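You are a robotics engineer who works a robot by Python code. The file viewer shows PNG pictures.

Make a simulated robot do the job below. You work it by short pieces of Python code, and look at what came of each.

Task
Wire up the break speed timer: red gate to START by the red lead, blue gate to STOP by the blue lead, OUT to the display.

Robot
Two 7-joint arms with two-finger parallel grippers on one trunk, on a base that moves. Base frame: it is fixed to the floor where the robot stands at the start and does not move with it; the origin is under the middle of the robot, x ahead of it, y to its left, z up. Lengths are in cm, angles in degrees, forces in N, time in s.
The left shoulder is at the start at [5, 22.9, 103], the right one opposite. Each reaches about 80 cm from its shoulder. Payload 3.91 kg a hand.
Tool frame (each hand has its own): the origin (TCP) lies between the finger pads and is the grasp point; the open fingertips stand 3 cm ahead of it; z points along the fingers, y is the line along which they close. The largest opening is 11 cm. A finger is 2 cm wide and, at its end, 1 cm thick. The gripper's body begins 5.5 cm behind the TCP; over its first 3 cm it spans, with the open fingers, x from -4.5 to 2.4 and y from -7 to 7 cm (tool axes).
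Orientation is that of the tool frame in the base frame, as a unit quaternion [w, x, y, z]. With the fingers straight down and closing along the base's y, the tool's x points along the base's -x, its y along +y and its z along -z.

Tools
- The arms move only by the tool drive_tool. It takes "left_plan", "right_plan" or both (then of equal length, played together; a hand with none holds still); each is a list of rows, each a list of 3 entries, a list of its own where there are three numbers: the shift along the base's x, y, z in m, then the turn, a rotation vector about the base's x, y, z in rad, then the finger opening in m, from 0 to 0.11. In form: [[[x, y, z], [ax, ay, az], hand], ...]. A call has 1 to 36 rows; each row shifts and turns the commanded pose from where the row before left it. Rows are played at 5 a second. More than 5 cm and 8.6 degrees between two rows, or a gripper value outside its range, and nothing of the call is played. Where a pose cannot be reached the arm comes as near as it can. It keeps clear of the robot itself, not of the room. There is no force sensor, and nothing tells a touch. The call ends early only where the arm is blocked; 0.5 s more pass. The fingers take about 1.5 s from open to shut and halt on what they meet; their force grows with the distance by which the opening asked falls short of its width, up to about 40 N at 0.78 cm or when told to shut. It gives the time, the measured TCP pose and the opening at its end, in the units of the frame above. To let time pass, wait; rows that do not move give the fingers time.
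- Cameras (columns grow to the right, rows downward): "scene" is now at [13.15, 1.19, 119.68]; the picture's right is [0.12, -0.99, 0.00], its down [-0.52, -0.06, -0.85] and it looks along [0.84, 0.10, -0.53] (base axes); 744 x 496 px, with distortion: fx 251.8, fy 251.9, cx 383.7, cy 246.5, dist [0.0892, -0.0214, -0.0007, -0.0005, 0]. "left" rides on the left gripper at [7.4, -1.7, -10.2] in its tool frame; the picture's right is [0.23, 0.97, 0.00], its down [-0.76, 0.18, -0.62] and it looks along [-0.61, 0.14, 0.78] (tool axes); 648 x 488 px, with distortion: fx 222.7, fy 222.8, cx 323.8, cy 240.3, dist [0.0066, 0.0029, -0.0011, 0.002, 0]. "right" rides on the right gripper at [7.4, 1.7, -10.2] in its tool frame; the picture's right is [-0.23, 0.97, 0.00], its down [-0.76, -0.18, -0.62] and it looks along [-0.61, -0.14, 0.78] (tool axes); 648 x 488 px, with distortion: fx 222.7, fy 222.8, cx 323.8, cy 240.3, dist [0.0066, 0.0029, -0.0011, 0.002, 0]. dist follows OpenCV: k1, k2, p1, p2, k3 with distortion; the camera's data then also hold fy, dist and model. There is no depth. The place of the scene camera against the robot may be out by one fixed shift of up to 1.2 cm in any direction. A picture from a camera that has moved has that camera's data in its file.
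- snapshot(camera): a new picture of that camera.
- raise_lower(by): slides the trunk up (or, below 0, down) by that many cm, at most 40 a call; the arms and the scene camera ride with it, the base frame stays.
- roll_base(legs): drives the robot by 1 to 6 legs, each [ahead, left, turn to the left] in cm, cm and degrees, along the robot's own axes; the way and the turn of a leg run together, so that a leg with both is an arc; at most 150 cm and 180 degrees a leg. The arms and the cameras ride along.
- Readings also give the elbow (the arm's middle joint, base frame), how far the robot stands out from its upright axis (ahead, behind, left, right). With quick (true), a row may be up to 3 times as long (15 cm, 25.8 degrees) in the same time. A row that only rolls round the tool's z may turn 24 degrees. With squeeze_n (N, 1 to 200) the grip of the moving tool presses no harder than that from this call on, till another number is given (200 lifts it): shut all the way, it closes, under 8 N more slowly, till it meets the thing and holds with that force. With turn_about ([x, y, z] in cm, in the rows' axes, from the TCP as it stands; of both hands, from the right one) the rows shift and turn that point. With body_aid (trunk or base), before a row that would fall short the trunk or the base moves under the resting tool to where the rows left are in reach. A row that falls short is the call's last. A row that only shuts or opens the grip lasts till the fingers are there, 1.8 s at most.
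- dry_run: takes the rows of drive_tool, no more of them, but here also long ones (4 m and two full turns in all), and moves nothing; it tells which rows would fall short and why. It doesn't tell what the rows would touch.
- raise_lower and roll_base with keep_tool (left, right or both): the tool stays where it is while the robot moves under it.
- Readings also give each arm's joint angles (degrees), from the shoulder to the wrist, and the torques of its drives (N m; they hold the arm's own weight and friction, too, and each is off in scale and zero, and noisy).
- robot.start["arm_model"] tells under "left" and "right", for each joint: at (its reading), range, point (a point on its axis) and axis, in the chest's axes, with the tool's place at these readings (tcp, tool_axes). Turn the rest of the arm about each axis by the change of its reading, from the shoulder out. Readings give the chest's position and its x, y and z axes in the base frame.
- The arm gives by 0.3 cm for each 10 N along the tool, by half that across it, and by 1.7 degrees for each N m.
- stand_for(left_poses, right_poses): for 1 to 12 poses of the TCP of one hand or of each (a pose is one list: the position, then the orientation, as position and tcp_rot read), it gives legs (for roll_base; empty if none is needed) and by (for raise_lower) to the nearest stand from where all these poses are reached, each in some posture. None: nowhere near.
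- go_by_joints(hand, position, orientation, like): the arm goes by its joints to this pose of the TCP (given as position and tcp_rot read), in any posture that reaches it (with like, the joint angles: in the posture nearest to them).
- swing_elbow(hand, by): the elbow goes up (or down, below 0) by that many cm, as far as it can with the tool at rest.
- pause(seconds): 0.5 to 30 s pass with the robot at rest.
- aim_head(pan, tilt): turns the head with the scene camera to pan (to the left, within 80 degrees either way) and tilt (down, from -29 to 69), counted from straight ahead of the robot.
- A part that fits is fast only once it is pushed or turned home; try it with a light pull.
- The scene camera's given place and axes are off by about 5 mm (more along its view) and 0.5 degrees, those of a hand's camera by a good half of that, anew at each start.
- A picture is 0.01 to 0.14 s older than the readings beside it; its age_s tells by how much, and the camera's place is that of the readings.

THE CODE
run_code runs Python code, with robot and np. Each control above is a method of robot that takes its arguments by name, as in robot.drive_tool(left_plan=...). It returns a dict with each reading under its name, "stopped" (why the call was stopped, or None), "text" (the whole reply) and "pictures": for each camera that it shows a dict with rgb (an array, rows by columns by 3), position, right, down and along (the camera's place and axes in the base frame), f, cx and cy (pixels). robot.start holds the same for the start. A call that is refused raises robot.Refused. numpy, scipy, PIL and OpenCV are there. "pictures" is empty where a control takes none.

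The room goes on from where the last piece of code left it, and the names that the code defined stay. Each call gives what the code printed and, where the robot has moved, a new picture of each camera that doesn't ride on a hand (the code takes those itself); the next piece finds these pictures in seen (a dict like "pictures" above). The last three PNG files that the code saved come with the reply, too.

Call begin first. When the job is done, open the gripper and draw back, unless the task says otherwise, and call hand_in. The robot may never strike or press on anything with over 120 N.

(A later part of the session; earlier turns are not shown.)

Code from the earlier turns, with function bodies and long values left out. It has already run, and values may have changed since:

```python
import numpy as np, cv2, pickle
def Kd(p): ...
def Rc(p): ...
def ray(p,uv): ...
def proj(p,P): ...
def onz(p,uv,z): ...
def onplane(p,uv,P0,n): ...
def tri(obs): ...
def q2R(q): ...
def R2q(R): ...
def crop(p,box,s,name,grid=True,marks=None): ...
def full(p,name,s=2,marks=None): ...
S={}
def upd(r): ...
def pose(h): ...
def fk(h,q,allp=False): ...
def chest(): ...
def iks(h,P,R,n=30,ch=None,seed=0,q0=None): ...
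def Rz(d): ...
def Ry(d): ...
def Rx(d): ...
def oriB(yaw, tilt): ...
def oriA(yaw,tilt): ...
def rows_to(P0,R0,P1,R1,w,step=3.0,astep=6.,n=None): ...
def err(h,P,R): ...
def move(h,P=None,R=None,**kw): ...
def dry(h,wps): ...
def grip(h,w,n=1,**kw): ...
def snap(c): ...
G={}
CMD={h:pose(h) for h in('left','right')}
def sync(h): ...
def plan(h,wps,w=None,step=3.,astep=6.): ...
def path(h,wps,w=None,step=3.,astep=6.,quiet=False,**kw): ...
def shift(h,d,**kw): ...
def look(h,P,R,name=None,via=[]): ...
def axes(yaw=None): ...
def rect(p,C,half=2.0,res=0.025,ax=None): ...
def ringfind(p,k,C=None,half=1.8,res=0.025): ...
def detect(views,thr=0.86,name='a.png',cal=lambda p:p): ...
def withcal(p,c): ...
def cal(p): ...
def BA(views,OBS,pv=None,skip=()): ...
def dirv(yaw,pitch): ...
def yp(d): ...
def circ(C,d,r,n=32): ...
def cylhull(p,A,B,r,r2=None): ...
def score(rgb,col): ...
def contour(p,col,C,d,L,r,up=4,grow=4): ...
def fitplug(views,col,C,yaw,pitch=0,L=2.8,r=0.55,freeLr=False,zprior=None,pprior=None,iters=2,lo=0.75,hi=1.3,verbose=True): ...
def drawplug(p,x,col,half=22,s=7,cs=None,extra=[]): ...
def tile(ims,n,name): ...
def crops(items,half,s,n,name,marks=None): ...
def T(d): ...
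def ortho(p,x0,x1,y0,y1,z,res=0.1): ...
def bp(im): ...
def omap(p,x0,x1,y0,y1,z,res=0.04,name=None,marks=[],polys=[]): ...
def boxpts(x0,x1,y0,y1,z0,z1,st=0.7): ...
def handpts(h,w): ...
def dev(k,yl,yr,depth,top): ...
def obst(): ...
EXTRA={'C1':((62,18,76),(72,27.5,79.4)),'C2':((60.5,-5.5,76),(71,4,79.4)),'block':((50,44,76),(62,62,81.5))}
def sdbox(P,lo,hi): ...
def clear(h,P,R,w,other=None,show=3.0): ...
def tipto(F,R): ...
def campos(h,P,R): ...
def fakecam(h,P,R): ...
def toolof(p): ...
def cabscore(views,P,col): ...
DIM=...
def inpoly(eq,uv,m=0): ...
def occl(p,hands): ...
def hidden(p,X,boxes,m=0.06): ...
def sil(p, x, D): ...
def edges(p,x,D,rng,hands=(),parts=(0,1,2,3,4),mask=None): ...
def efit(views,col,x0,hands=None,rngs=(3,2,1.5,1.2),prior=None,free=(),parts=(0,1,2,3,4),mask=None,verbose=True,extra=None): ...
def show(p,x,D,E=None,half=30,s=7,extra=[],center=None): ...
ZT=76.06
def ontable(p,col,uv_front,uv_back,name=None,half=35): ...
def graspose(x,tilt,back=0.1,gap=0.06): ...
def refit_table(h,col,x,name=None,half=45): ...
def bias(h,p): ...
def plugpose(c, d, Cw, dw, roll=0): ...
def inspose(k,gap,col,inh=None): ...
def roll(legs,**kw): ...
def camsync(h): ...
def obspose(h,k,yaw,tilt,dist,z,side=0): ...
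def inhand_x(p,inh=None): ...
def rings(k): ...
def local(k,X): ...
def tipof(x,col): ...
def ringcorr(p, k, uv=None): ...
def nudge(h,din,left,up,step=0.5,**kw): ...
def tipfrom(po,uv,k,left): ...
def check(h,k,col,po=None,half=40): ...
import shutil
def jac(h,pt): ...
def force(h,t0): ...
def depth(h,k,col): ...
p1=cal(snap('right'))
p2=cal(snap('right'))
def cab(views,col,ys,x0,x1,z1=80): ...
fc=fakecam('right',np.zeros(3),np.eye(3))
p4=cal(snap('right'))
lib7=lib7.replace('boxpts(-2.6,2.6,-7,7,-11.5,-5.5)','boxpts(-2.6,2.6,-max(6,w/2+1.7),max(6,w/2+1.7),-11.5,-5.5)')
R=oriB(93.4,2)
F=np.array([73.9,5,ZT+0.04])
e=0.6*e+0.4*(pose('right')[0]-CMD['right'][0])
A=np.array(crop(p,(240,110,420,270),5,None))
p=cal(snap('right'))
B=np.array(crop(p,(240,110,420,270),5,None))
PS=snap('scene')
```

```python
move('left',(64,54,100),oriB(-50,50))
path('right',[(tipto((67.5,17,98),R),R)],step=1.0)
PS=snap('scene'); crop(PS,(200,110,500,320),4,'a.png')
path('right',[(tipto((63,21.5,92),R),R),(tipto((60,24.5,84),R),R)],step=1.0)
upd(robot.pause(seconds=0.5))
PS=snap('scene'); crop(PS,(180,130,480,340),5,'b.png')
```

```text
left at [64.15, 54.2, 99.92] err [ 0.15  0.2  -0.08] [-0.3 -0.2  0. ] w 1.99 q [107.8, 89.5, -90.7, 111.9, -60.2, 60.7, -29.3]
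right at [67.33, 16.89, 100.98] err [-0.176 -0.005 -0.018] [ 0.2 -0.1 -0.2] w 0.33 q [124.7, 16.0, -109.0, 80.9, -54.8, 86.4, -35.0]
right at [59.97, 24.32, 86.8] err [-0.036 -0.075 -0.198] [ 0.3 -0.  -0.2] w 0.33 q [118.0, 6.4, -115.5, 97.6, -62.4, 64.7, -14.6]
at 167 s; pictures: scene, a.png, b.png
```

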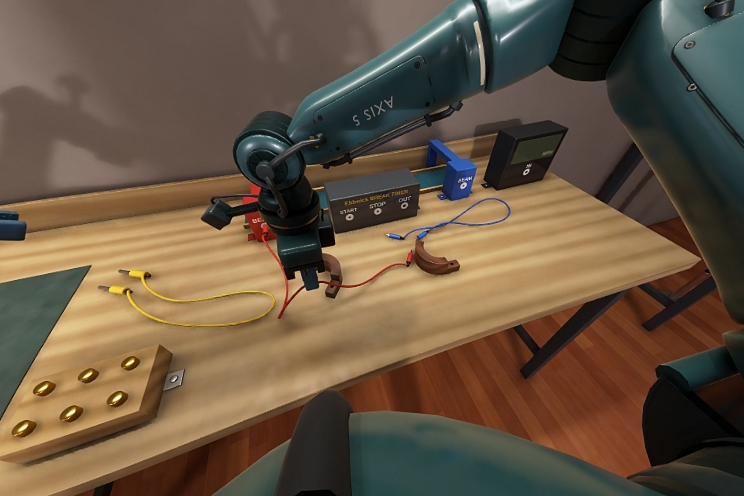

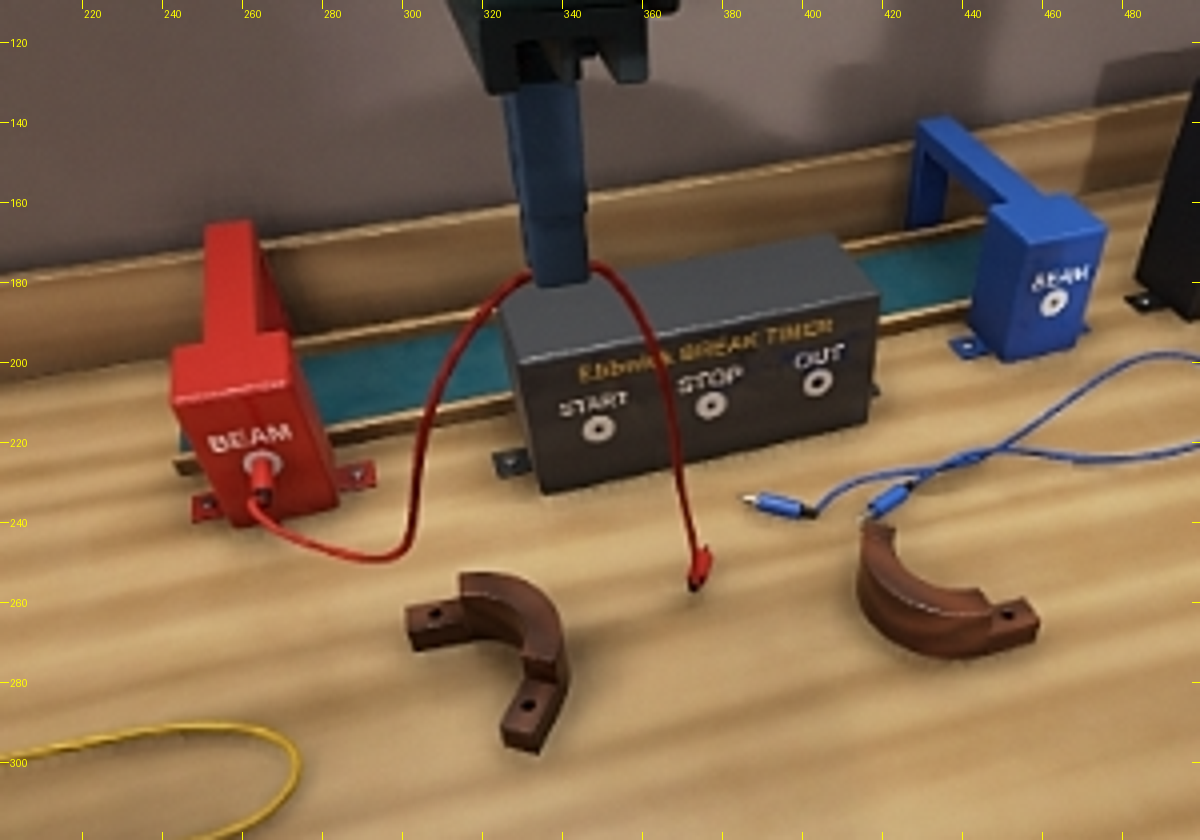

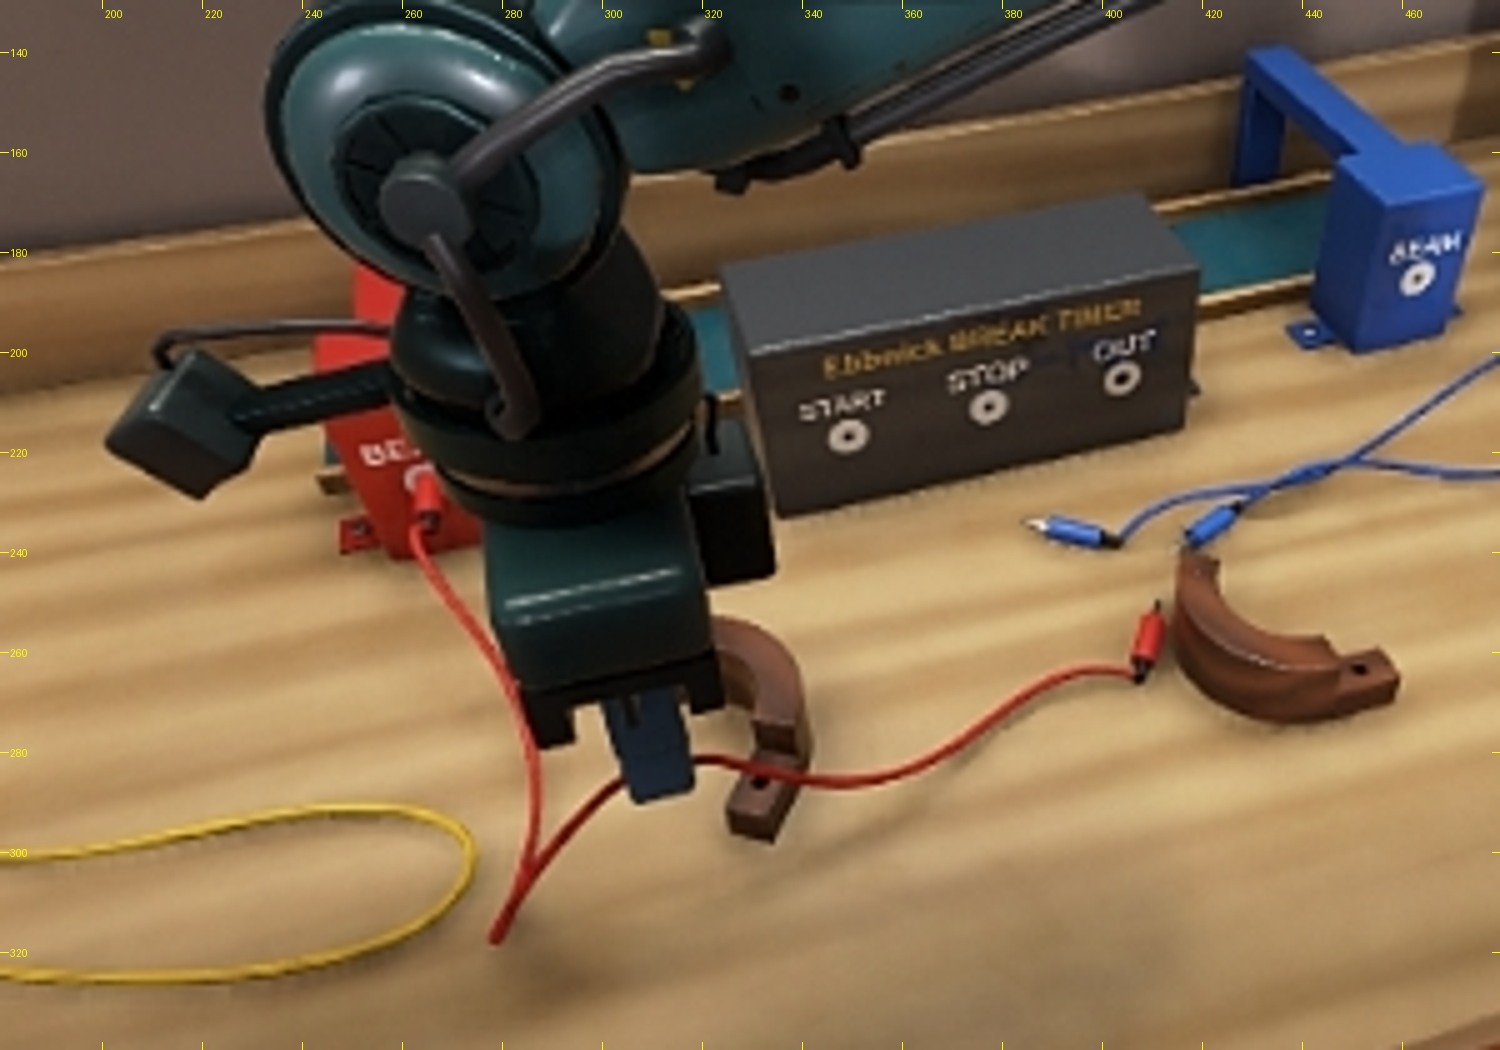

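```python
path('right',[(tipto((56.5,29,82),R),R),(tipto((56,29.5,77.3),R),R)],step=0.8)
upd(robot.pause(seconds=0.5))
PS=snap('scene'); crop(PS,(180,170,480,380),5,'a.png')
```

```text
right at [55.88, 29.25, 80.29] err [-0.126 -0.145 -0.008] [ 0.3 -0.  -0.2] w 0.33 q [113.5, -5.0, -119.2, 97.1, -66.8, 56.2, -4.4]
at 170 s; pictures: scene, a.png
```

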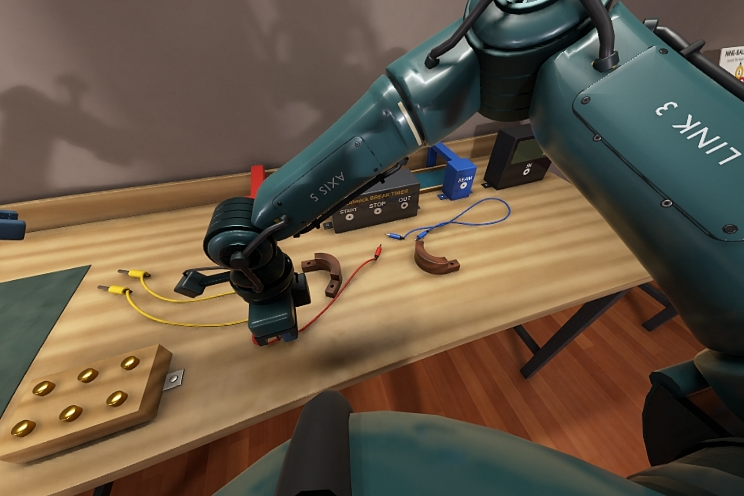

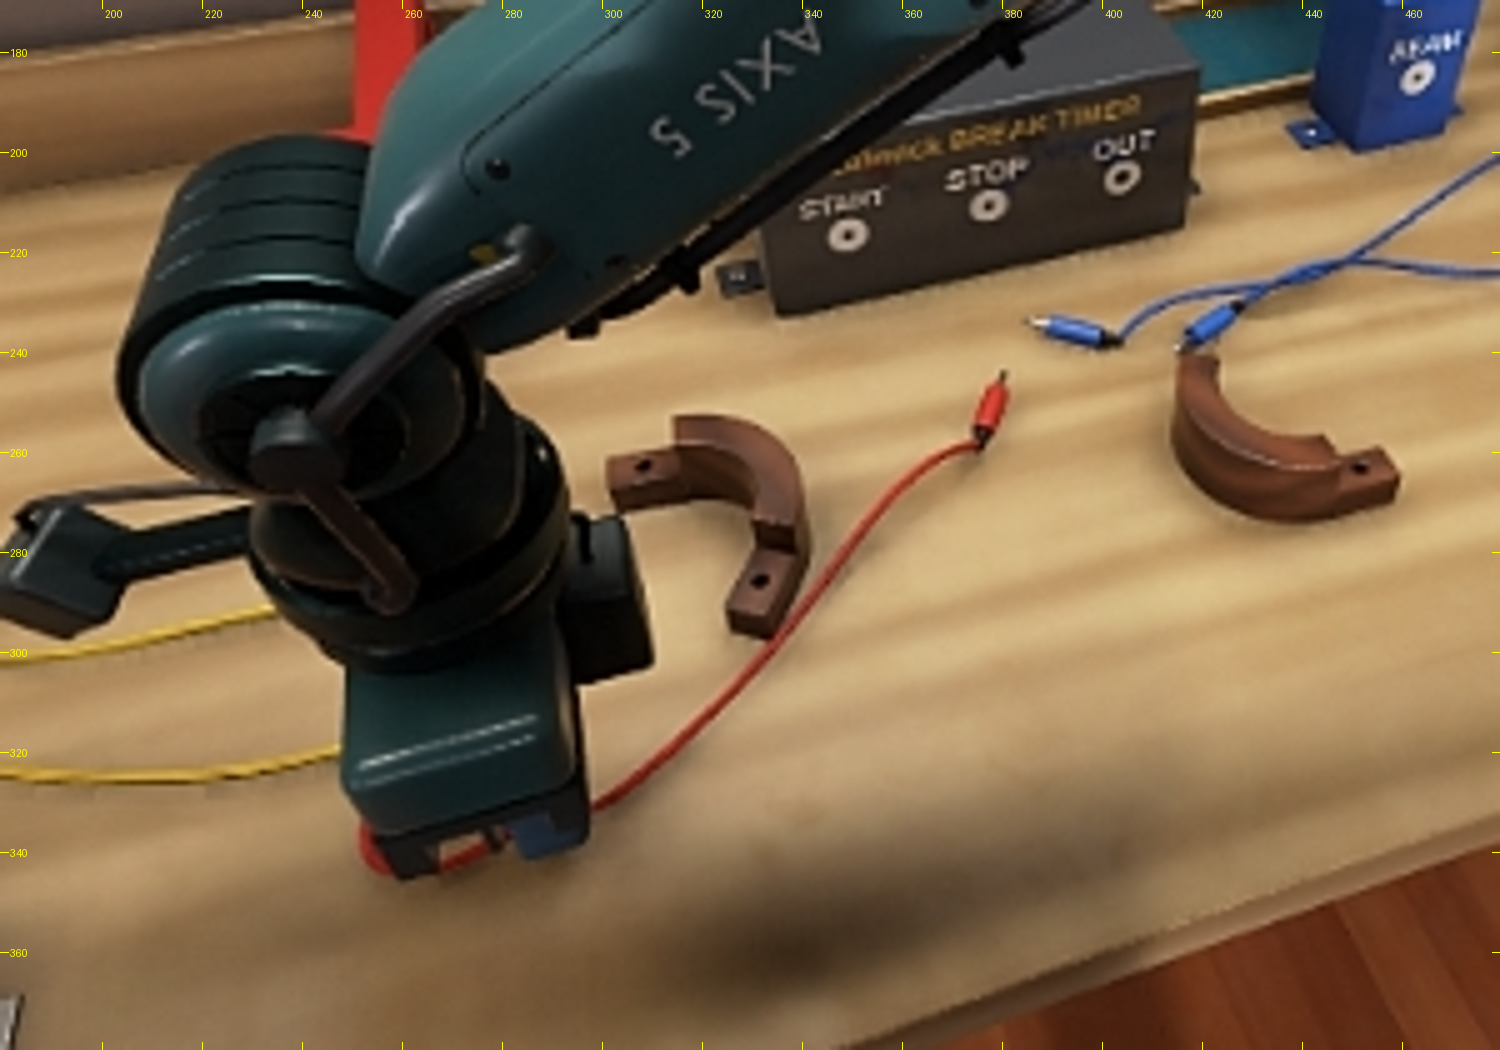

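```python
grip('right',2.0)
shift('right',(0,0,10),step=1.5)
wps=[((64,20,94),oriB(45,10)),((67,12,88),oriB(-15,15))]
dry('right',wps); path('right',wps,w=2.6)
upd(robot.pause(seconds=0.5))
p=cal(snap('right')); full(p,'a.png'); H4=p
```

```text
right width 2.03
right at [55.97, 29.3, 90.38] err [-0.036 -0.095  0.082] [ 0.3 -0.  -0.2] w 2.03 q [121.4, -0.4, -109.4, 96.1, -58.5, 67.8, -8.3]
every row is in reach
right at [67.06, 12.09, 87.75] err [ 0.06  0.09 -0.25] [-0.4 -0.2 -0.1] w 2.61 q [126.8, 18.7, -128.7, 105.4, -76.2, 59.7, 89.7]
at 178 s; pictures: scene, a.png
```

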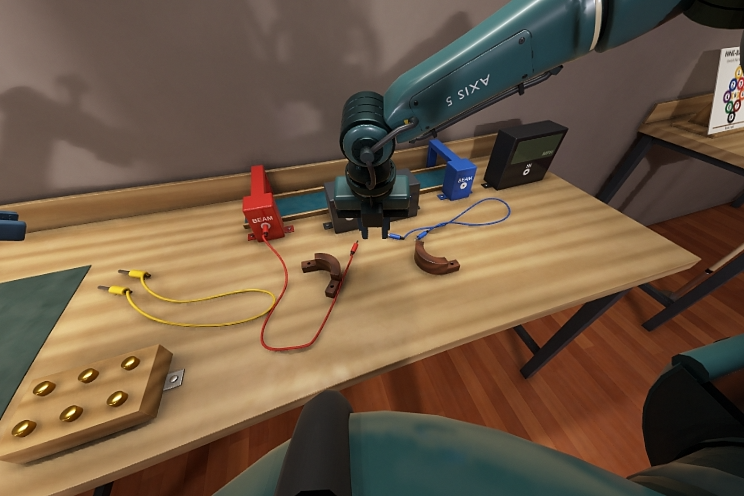

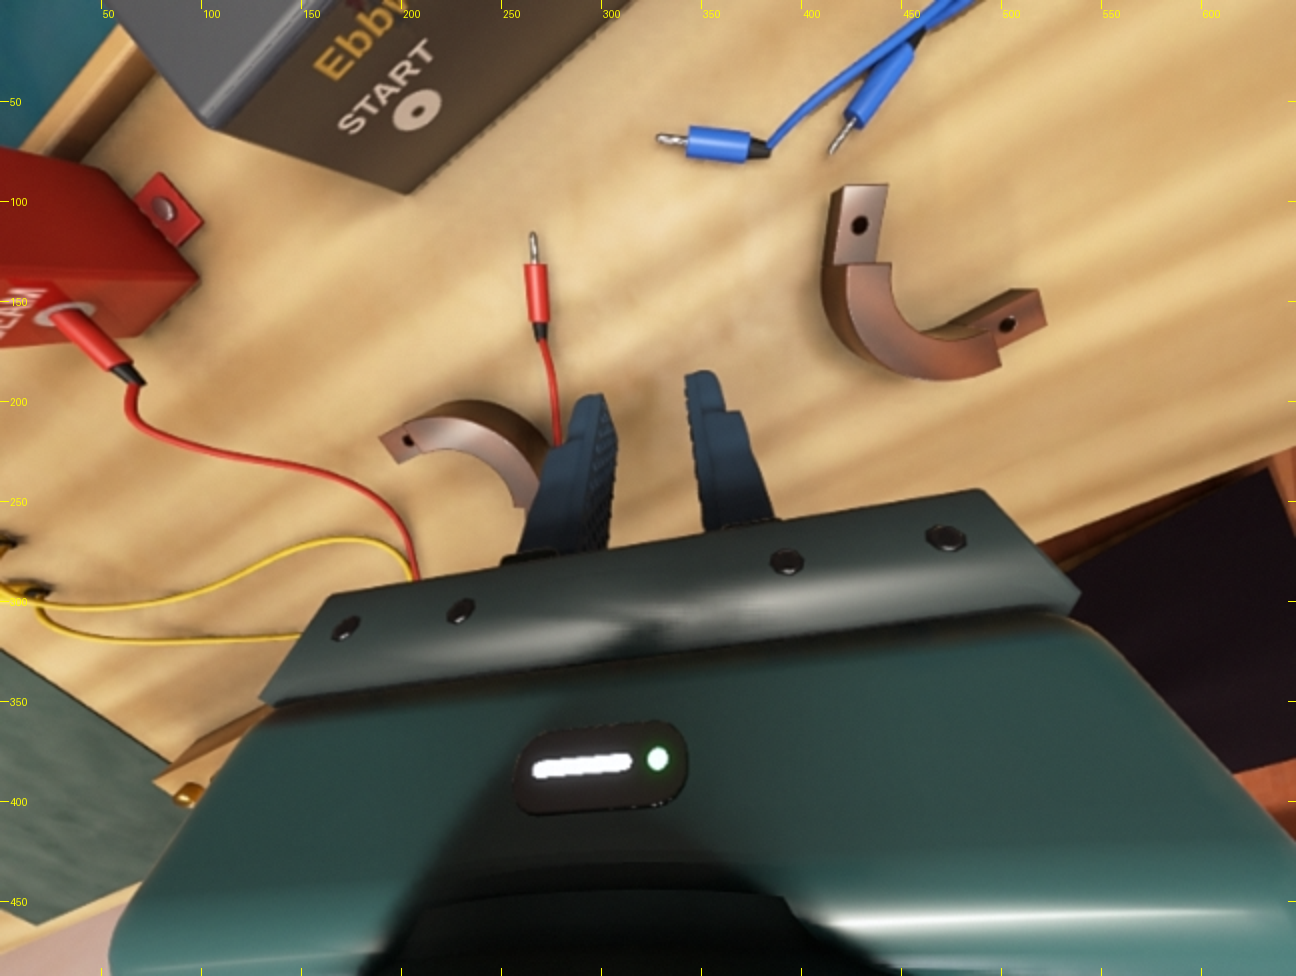

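```python
EXTRA['C1']=((61,19.2,76),(71.5,27.5,79.6)); EXTRA['C2']=((60.5,-5.5,76),(70.8,3.4,79.6))
def approach(h,col,x,tilt=8,w=2.4,back=0.15):
    Pg,Rg=graspose(x,tilt,back=back,gap=0.0); print('clear',clear(h,Pg,Rg,w))
    path(h,[(Pg+[0,0,6],Rg),(Pg+[0,0,2.2],Rg)],w=w,step=1.8)
    x2,p,im1=refit_table(h,col,x); e=bias(h,p); ez=0.6*e[2]+0.4*(pose(h)[0]-CMD[h][0])[2]
    Pg,Rg=graspose(x2,tilt,back=back,gap=0.0)
    e[2]=ez
    path(h,[(Pg-e+[0,0,0.7],Rg)],step=0.8,quiet=True); x3,p,_=refit_table(h,col,x2); e2=bias(h,p)
    ez=0.5*ez+0.5*(0.6*e2[2]+0.4*(pose(h)[0]-CMD[h][0])[2]); e2[2]=ez
    Pg,Rg=graspose(x3,tilt,back=back,gap=0.0)
    path(h,[(Pg-e2,Rg)],step=0.4)
    x4,p,im2=refit_table(h,col,x3); bias(h,p)
    Pt,Rt=toolof(p); c,d=Rt.T@(x4[:3]-Pt),Rt.T@dirv(x4[3],x4[4]); print('plug in tool',c,d)
    tile([im1,im2],2,'b.png')
    return x4,p,c,d
xr=ontable(H4,'red',(268,132),(270.5,161),'a.png')
x4,p,c,d=approach('right','red',xr)
```

```text
red n [48] x [ 73.651  15.518  76.6   -28.473  -0.001] sd [0.009 0.009 0.003 0.461 0.1  ] med 0.12
clear [(0.0, 'tips', 'table'), (1.78, 'fing', 'table'), (1.99, 'fing', 'C1'), (2.26, 'tips', 'C1'), (2.66, 'body', 'timer')]
right at [73.14, 15.69, 81.18] err [-0.012 -0.098 -0.19 ] [-0.4 -0.1  0.1] w 2.42 q [111.0, 7.8, -128.0, 79.4, -68.9, 62.3, 89.0]
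red n [43] x [ 73.665  15.429  76.6   -28.221   0.002] sd [0.01  0.007 0.003 0.389 0.1  ] med 0.11
right cam-implied minus commanded [-0.055 -0.053 -0.257] [-0.4  -0.14  0.29]
red n [43] x [ 73.64   15.571  76.6   -28.205   0.001] sd [0.009 0.007 0.003 0.422 0.1  ] med 0.13
right cam-implied minus commanded [-0.143  0.09  -0.191] [-0.25 -0.08 -0.02]
right at [73.17, 15.76, 79.13] err [-0.113  0.011 -0.254] [-0.3 -0.2 -0.1] w 2.42 q [107.0, 8.6, -125.9, 78.6, -73.5, 62.7, 90.4]
red n [41] x [ 73.648  15.331  76.6   -28.243   0.002] sd [0.01  0.007 0.003 0.472 0.1  ] med 0.18
right cam-implied minus commanded [-0.091 -0.137 -0.266] [-0.25 -0.09 -0.06]
plug in tool [0.17  0.024 2.569] [ 0.99  -0.     0.143]
at 181 s; pictures: scene, a.png, b.png
```

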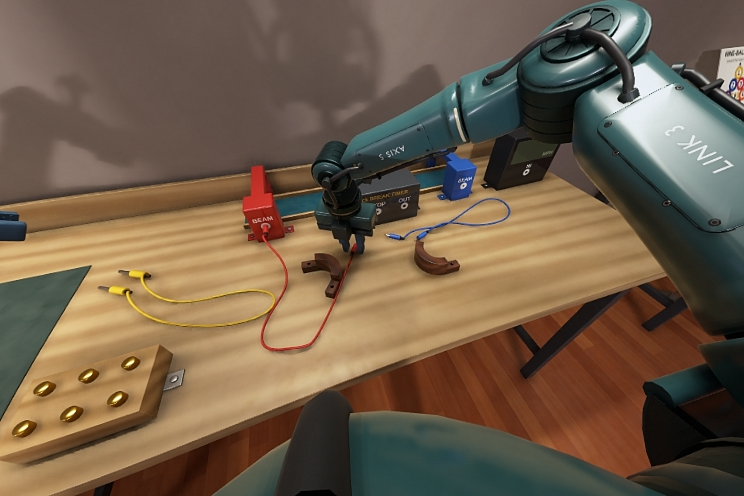

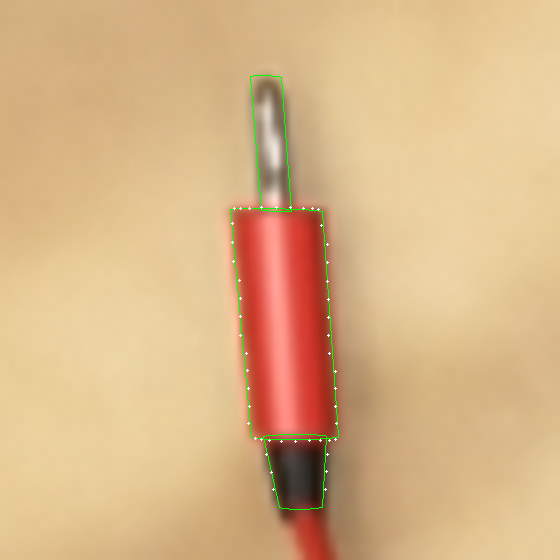

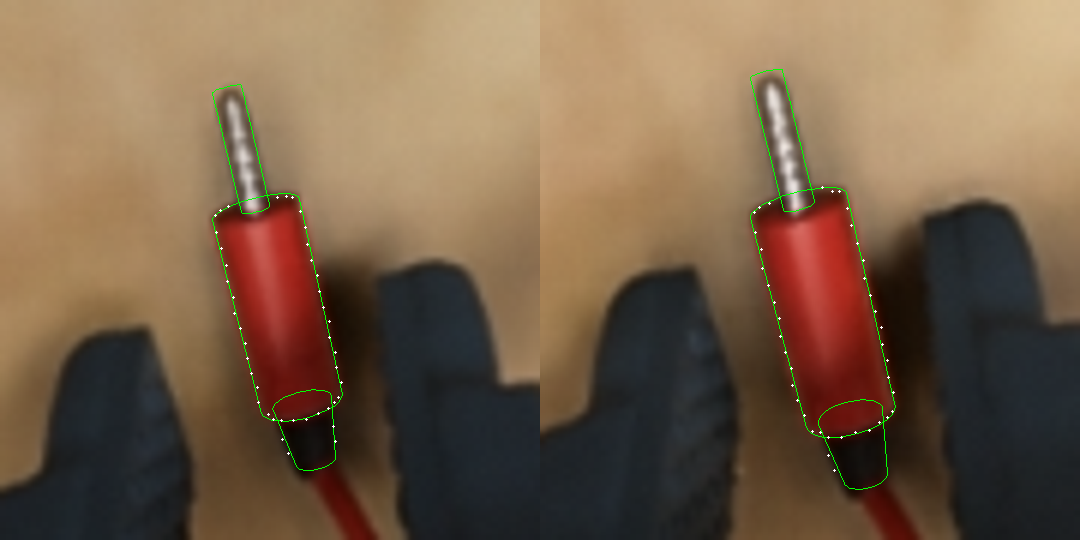

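```python
def addplug(k):
    g=G[k]; EXTRA['plug'+k]=((g[0]-8,g[1]-1.6,76),(g[0],g[1]+1.0,82.0))
addplug('RG')
grip('right',0,squeeze_n=25)
pg=cal(snap('right'))
INH={'c':np.array([c[0],0,2.6]),'d':np.array([d[0],0,d[2]])}
shift('right',(0,0,3),step=1)
P,R=inspose('START',2.0,'red'); print(clear('right',P,R,1),clear('right',*inspose('START',-1.4,'red'),1))
e=bias('right',cal(snap('right')))
path('right',[(P-e,R)],step=1,astep=4)
for yaw,tilt,dist,z,side in [(-68,62,10.5,84.5,-1.5),(-62,62,10.5,84,-1.5),(-60,60,11,84,-1)]:
    Po,Ro=obspose('left','START',yaw,tilt,dist,z,side); fc=fakecam('left',Po,Ro)
    print(Po,fc['position'],proj(fc,G['START']),clear('left',Po,Ro,2,other=(P,R,1),show=5))
    print([(o[0].round(0),round(o[1]),o[2].round(0)) for o in iks('left',Po,Ro,1,q0=np.array(S['left_joint angles']))])
```

```text
right width 0.99
right at [73.19, 15.63, 82.37] err [-0.093 -0.119 -0.014] [-0.3 -0.2 -0. ] w 0.99 q [110.0, 9.6, -124.1, 79.3, -71.6, 65.7, 89.4]
[] [(0.4, 'tips', 'timer'), (0.66, 'fing', 'timer'), (2.82, 'body', 'timer')]
right cam-implied minus commanded [-0.148 -0.007 -0.105] [-0.32 -0.14  0.02]
right at [75.06, 14.5, 83.05] err [-0.039 -0.107 -0.168] [-0.4  0.   0.1] w 0.99 q [107.5, 14.2, -119.8, 77.8, -74.0, 65.5, 53.9]
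[73.838 24.023 84.5  ] [73.151 29.978 95.803] [301.279 136.991] [(1.72, 'body', 'plugRG'), (2.91, 'tips', 'C1'), (3.45, 'fing', 'C1'), (3.55, 'hand', 'otherhand'), (4.28, 'tips', 'timer'), (4.61, 'fing', 'plugRG'), (4.8, 'body', 'RG'), (4.96, 'body', 'C1')]
[(array([ 74.,  42., -86.,  97., -77.,  26., -30.]), 47, array([49., 63., 96.]))]
[72.908 23.417 84.   ] [71.602 29.267 95.303] [302.476 131.825] [(1.96, 'body', 'plugRG'), (2.21, 'tips', 'C1'), (2.95, 'fing', 'C1'), (3.21, 'hand', 'otherhand'), (3.89, 'body', 'C1'), (4.65, 'fing', 'plugRG'), (4.65, 'tips', 'timer')]
[(array([  69.,   42.,  -82.,  102., -102.,   26.,   -5.]), 42, array([48., 63., 95.]))]
[72.796 23.876 84.   ] [71.486 29.332 95.498] [309.751 124.389] [(2.12, 'tips', 'C1'), (2.49, 'body', 'plugRG'), (2.93, 'fing', 'C1'), (3.66, 'hand', 'otherhand'), (4.24, 'body', 'C1'), (4.59, 'fing', 'plugRG')]
[(array([  70.,   42.,  -83.,  104., -107.,   28.,    2.]), 40, array([48., 63., 95.]))]
at 185 s; pictures: scene
```

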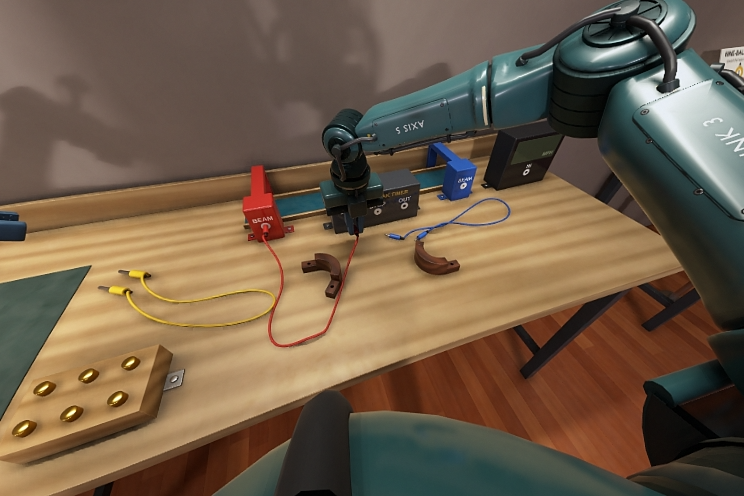

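```python
Po,Ro=obspose('left','START',-66,62,11,85,-1.3)
print(clear('left',Po,Ro,2,other=(*CMD['right'],1),show=5))
wps=[((70,38,95),oriB(-60,56)),(Po+[-1,3,4],Ro),(Po,Ro)]
dry('left',wps); path('left',wps,step=2)
upd(robot.pause(seconds=0.5))
pr,po=check('right','START','red'); PO=po
full(po,'c.png')
```

```text
[(2.24, 'body', 'plugRG'), (3.28, 'tips', 'C1'), (3.33, 'hand', 'otherhand'), (3.95, 'fing', 'C1'), (4.78, 'tips', 'timer'), (4.86, 'fing', 'plugRG')]
every row is in reach
left at [73.63, 24.33, 84.8] err [ 0.129 -0.04  -0.2  ] [-0.   0.3 -0. ] w 1.99 q [86.8, 42.1, -102.0, 98.8, -67.6, 16.5, -29.7]
ring [304.902 136.843] score 0.93 pred [304.027 135.451]
model tip (in,left,up) [-1.996 -0.019 -0.109] yaw,pitch 0.0722865919654061 -0.07309180457297083 | by readings [-1.87  -0.052 -0.01 ]
at 190 s; pictures: scene, a.png, b.png, c.png
```

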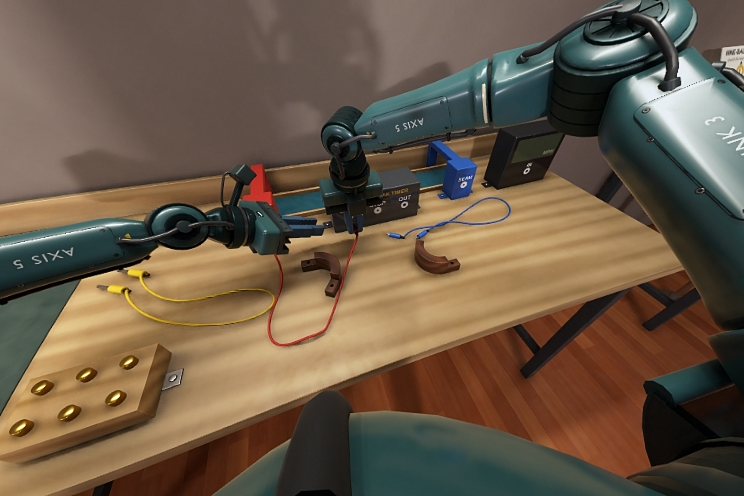

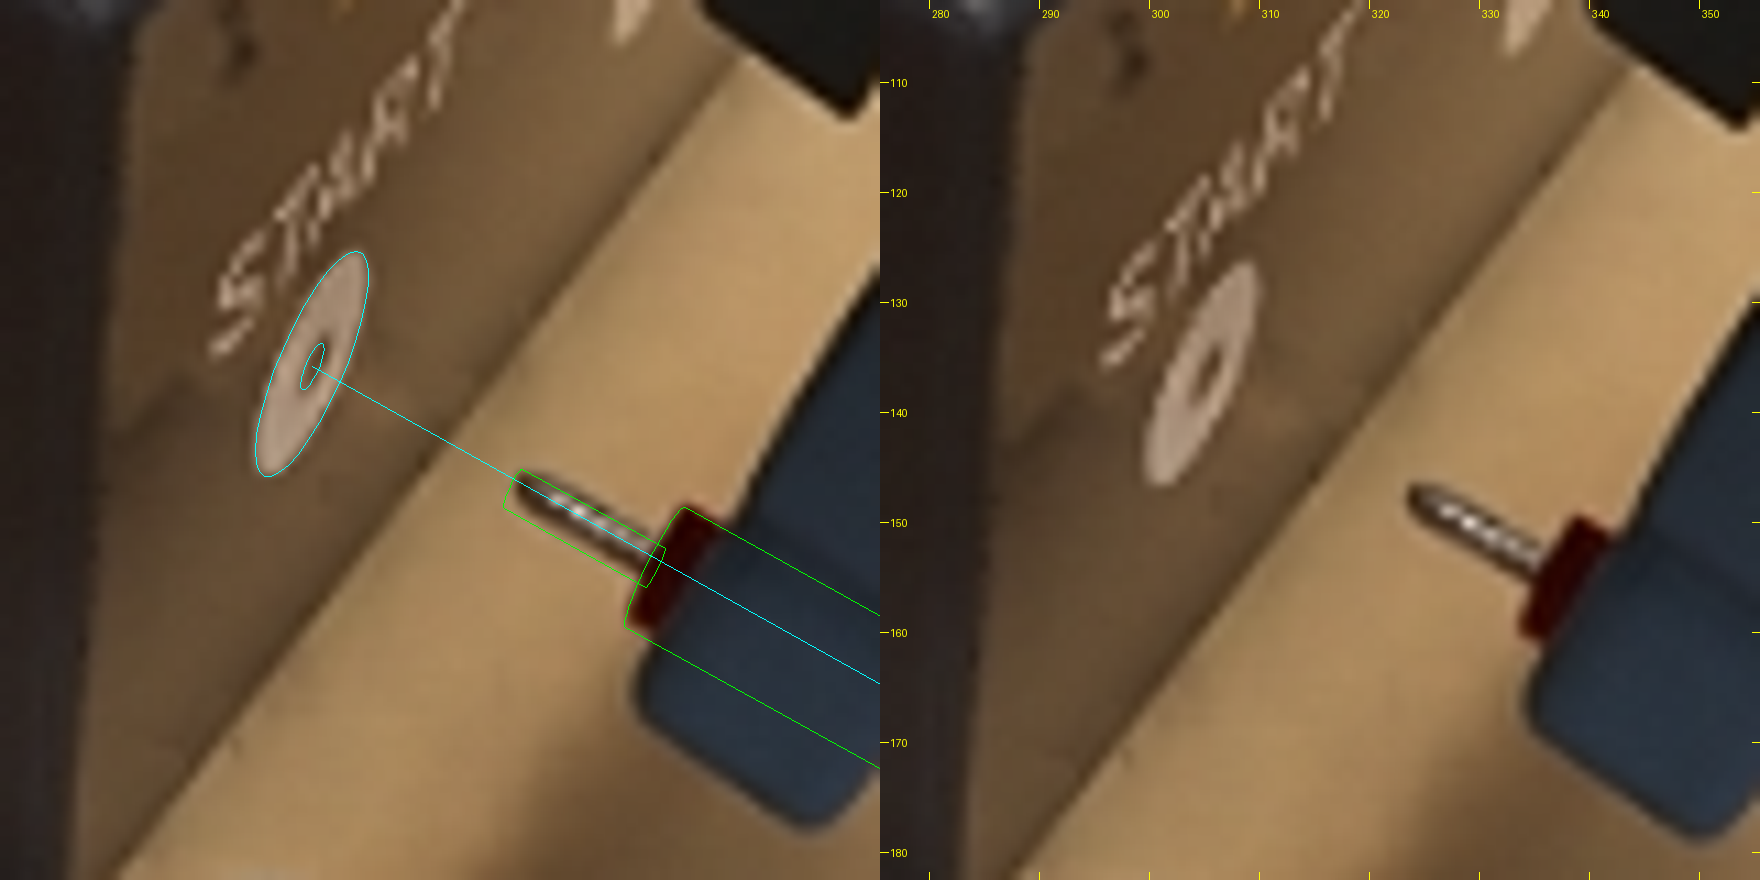

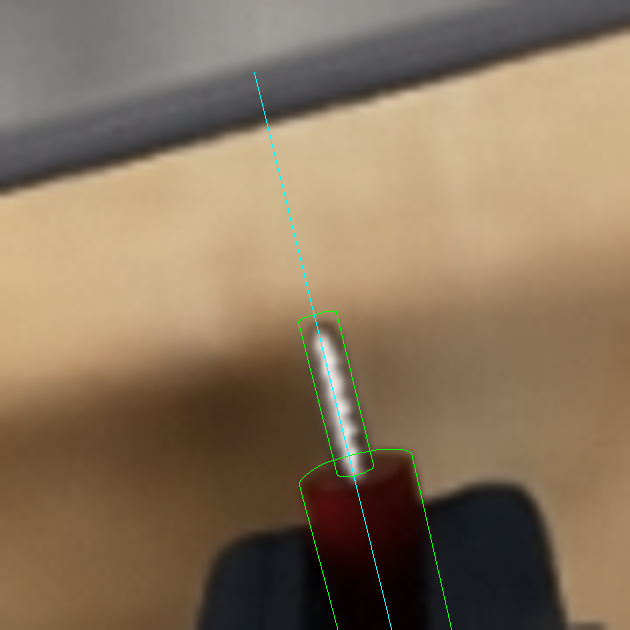

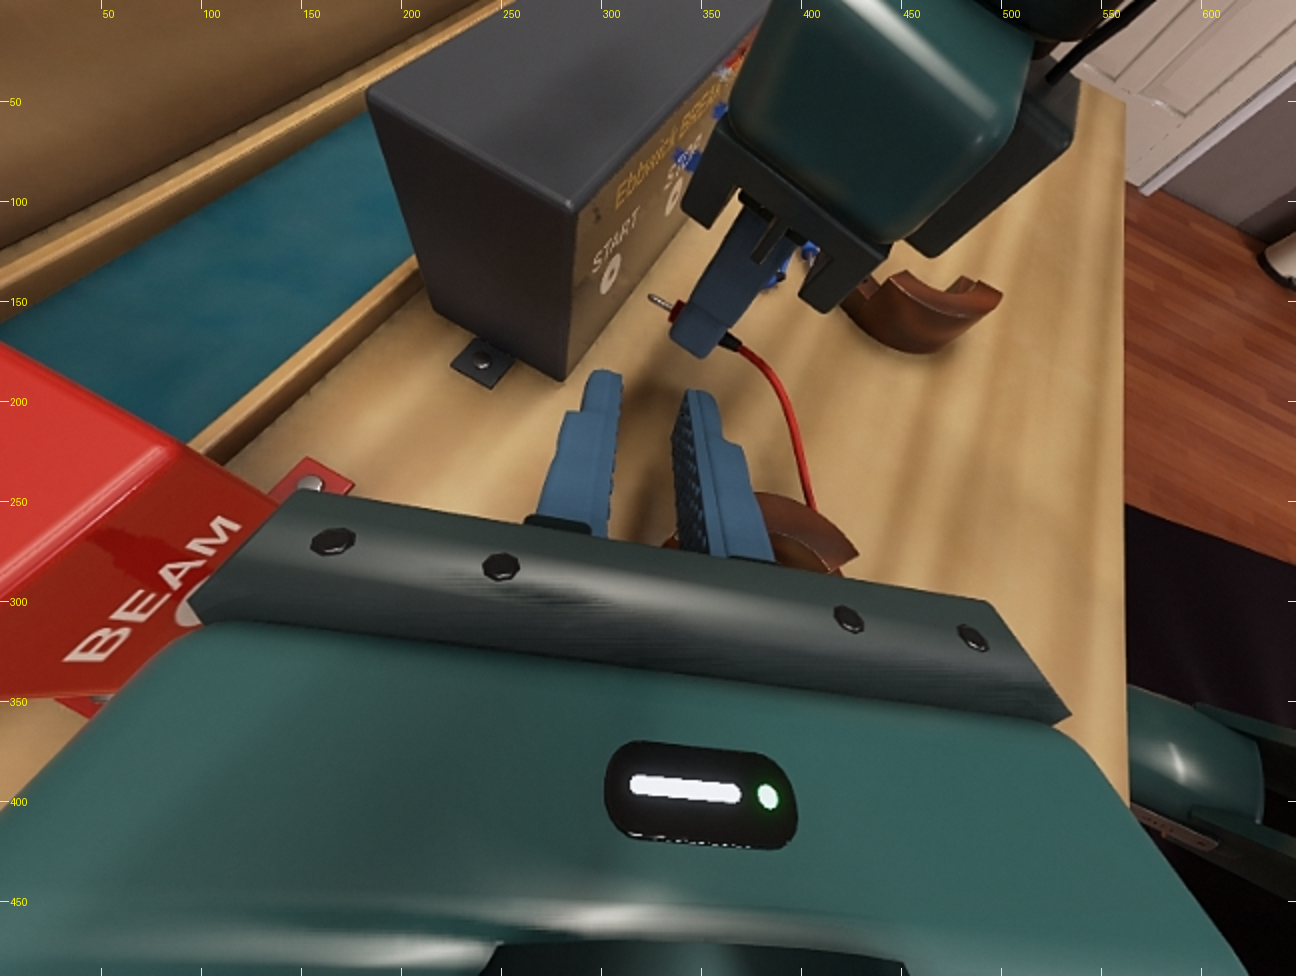

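```python
nudge('right',1.6,0.05,0.06,step=0.4)
print(depth('right','START','red'))
pr,po=check('right','START','red',PO); shutil.copy('a.png','c.png')
t0=np.array(S['right_joint torques'])
for i in range(2):
    nudge('right',0.45,0,0,step=0.15,quiet=True); F=force('right',t0); print(depth('right','START','red'),F)
    if F[0]>8: break
pr,po=check('right','START','red',PO)
```

```text
right at [76.57, 14.7, 83.03] err [-0.123 -0.052 -0.248] [-0.4  0.   0. ] w 0.99 q [106.3, 12.4, -118.9, 72.5, -72.9, 66.9, 50.8]
(array([-0.42,  0.08, -0.12]), array([-0.25,  0.05,  0.16]))
model tip (in,left,up) [-0.438  0.131 -0.142] yaw,pitch 0.05993596495059883 -0.16557820426650585 | by readings [-0.38  -0.011 -0.086]
(array([ 0.02,  0.  , -0.13]), array([0.2 , 0.05, 0.16])) [ 0.5  0.  -1.1]
(array([ 0.46, -0.03, -0.07]), array([0.65, 0.05, 0.16])) [ 3.3  0.6 -1.8]
model tip (in,left,up) [ 0.464 -0.1   -0.117] yaw,pitch 0.07242733607389384 -0.11545190990404834 | by readings [0.448 0.111 0.024]
at 193 s; pictures: scene, c.png, a.png, b.png
```

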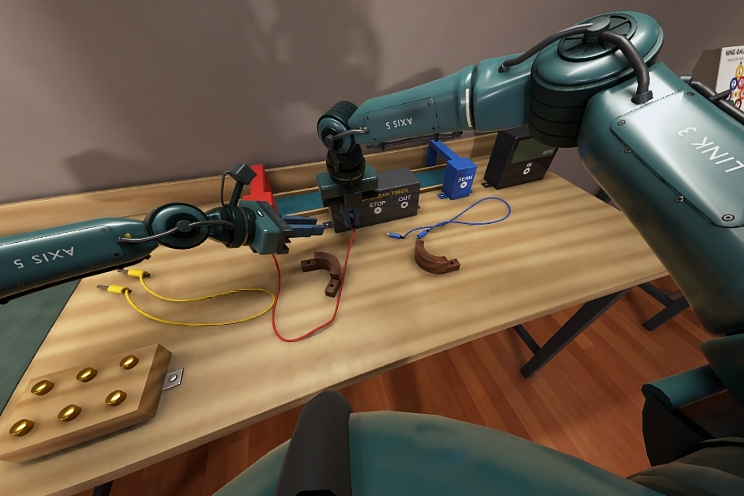

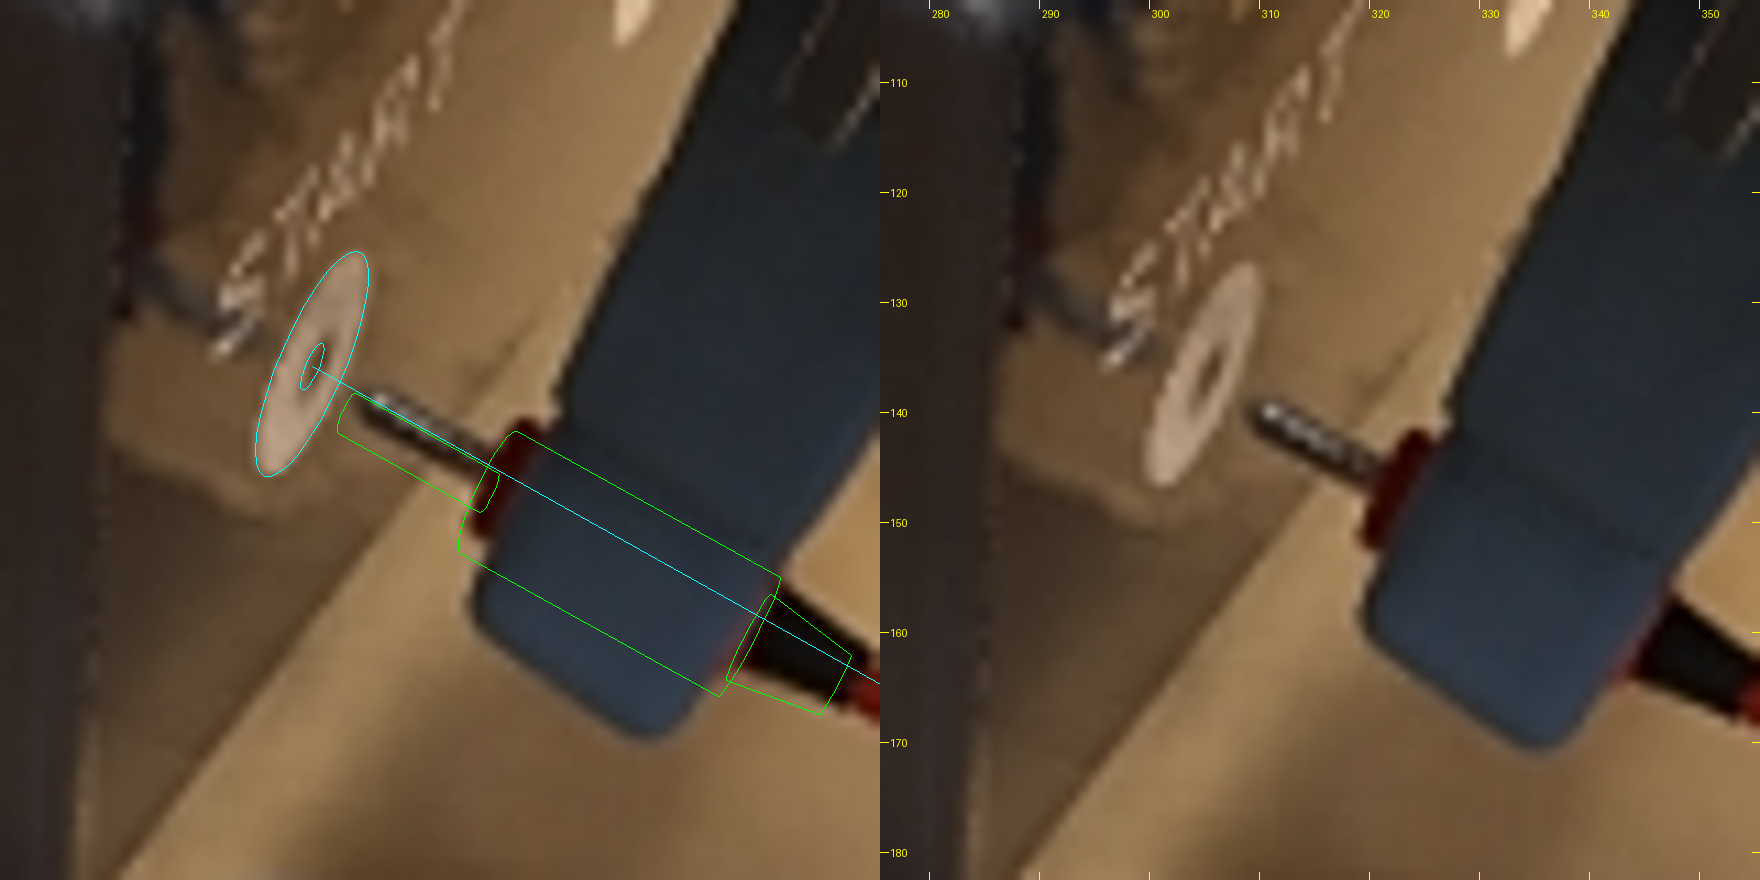

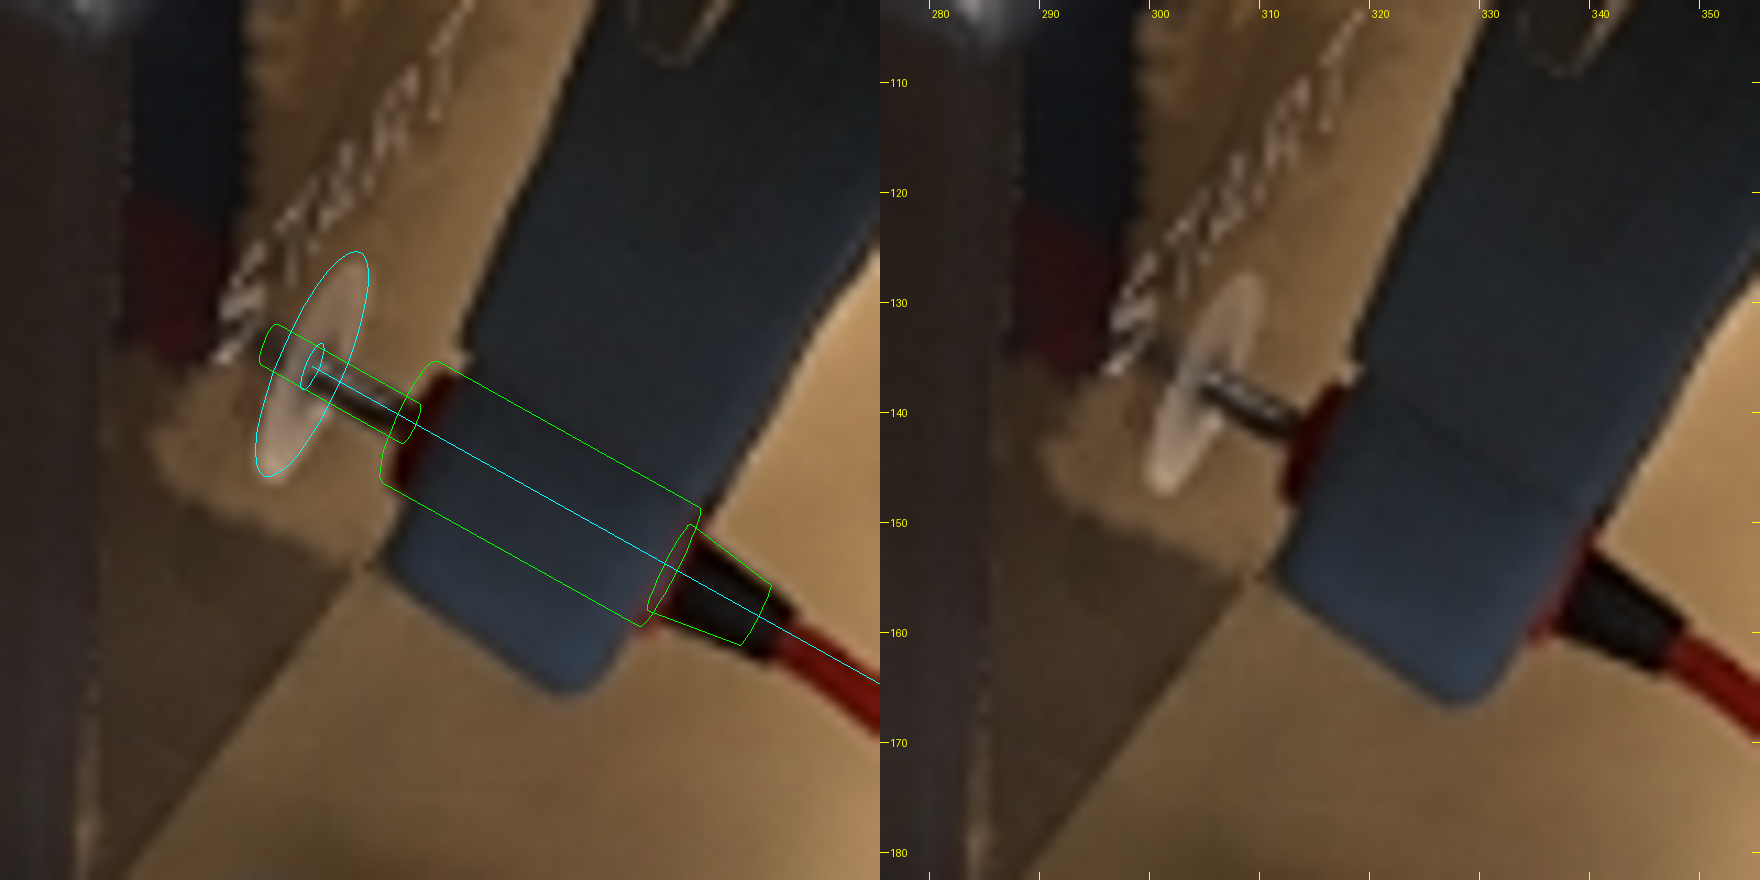

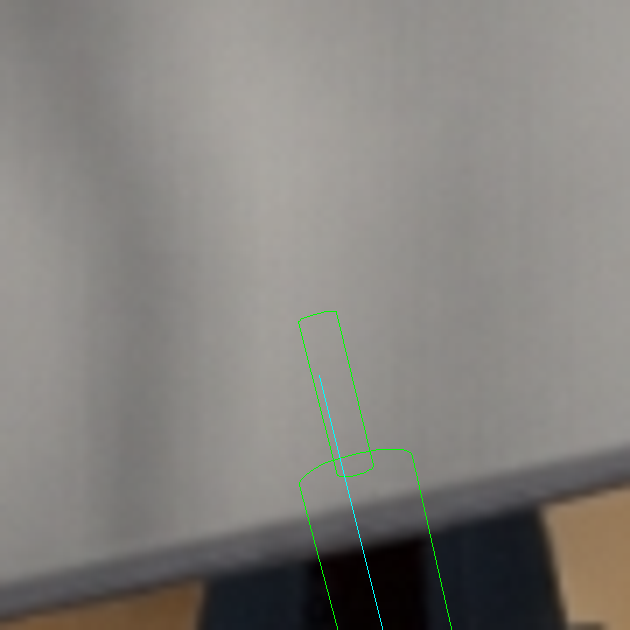

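```python
def seat(h,k,col,t0,Fmax=17,maxd=None):
    maxd=maxd or DIM[col]['pl']+1.25
    for i in range(16):
        nudge(h,0.27,0,0,step=0.14,quiet=True); F=force(h,t0); d=depth(h,k,col); print('push',d,F)
        if F[0]>Fmax or d[1][0]>maxd: break
    return F,d
def pulltest(h,k,col,t0,F):
    for i in range(12):
        nudge(h,-0.3 if F[0]>8 else -0.13,0,0,step=0.15,quiet=True); F=force(h,t0); print('pull',depth(h,k,col),F)
        if F[0]<-2: break
    nudge(h,0.55,0,0,step=0.15,quiet=True); print('re-press',depth(h,k,col),force(h,t0))
    nudge(h,-0.33,0,0,step=0.17,quiet=True); print('unload',depth(h,k,col),force(h,t0))
F,d=seat('right','START','red',t0)
pr,po=check('right','START','red',PO)
```

```text
push (array([0.69, 0.09, 0.01]), array([0.92, 0.05, 0.16])) [ 3.1  0.  -1.8]
push (array([0.84, 0.01, 0.04]), array([1.19, 0.05, 0.16])) [ 4.9 -0.4 -2.4]
push (array([1.02, 0.  , 0.06]), array([1.46, 0.05, 0.16])) [ 9.  -0.  -2.4]
push (array([1.22, 0.05, 0.  ]), array([1.73, 0.05, 0.16])) [ 9.3  0.9 -3. ]
push (array([1.45, 0.  , 0.03]), array([2.  , 0.05, 0.16])) [ 8.5  1.1 -1.8]
push (array([1.54, 0.03, 0.02]), array([2.27, 0.05, 0.16])) [14.7  1.5 -1.3]
push (array([ 1.53,  0.1 , -0.03]), array([2.54, 0.05, 0.16])) [21.9  2.6 -3.9]
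model tip (in,left,up) [ 1.508  0.138 -0.035] yaw,pitch 0.06159743664913231 -1.1549110244645084 | by readings [ 1.584  0.042 -0.02 ]
at 198 s; pictures: scene, a.png, b.png
```

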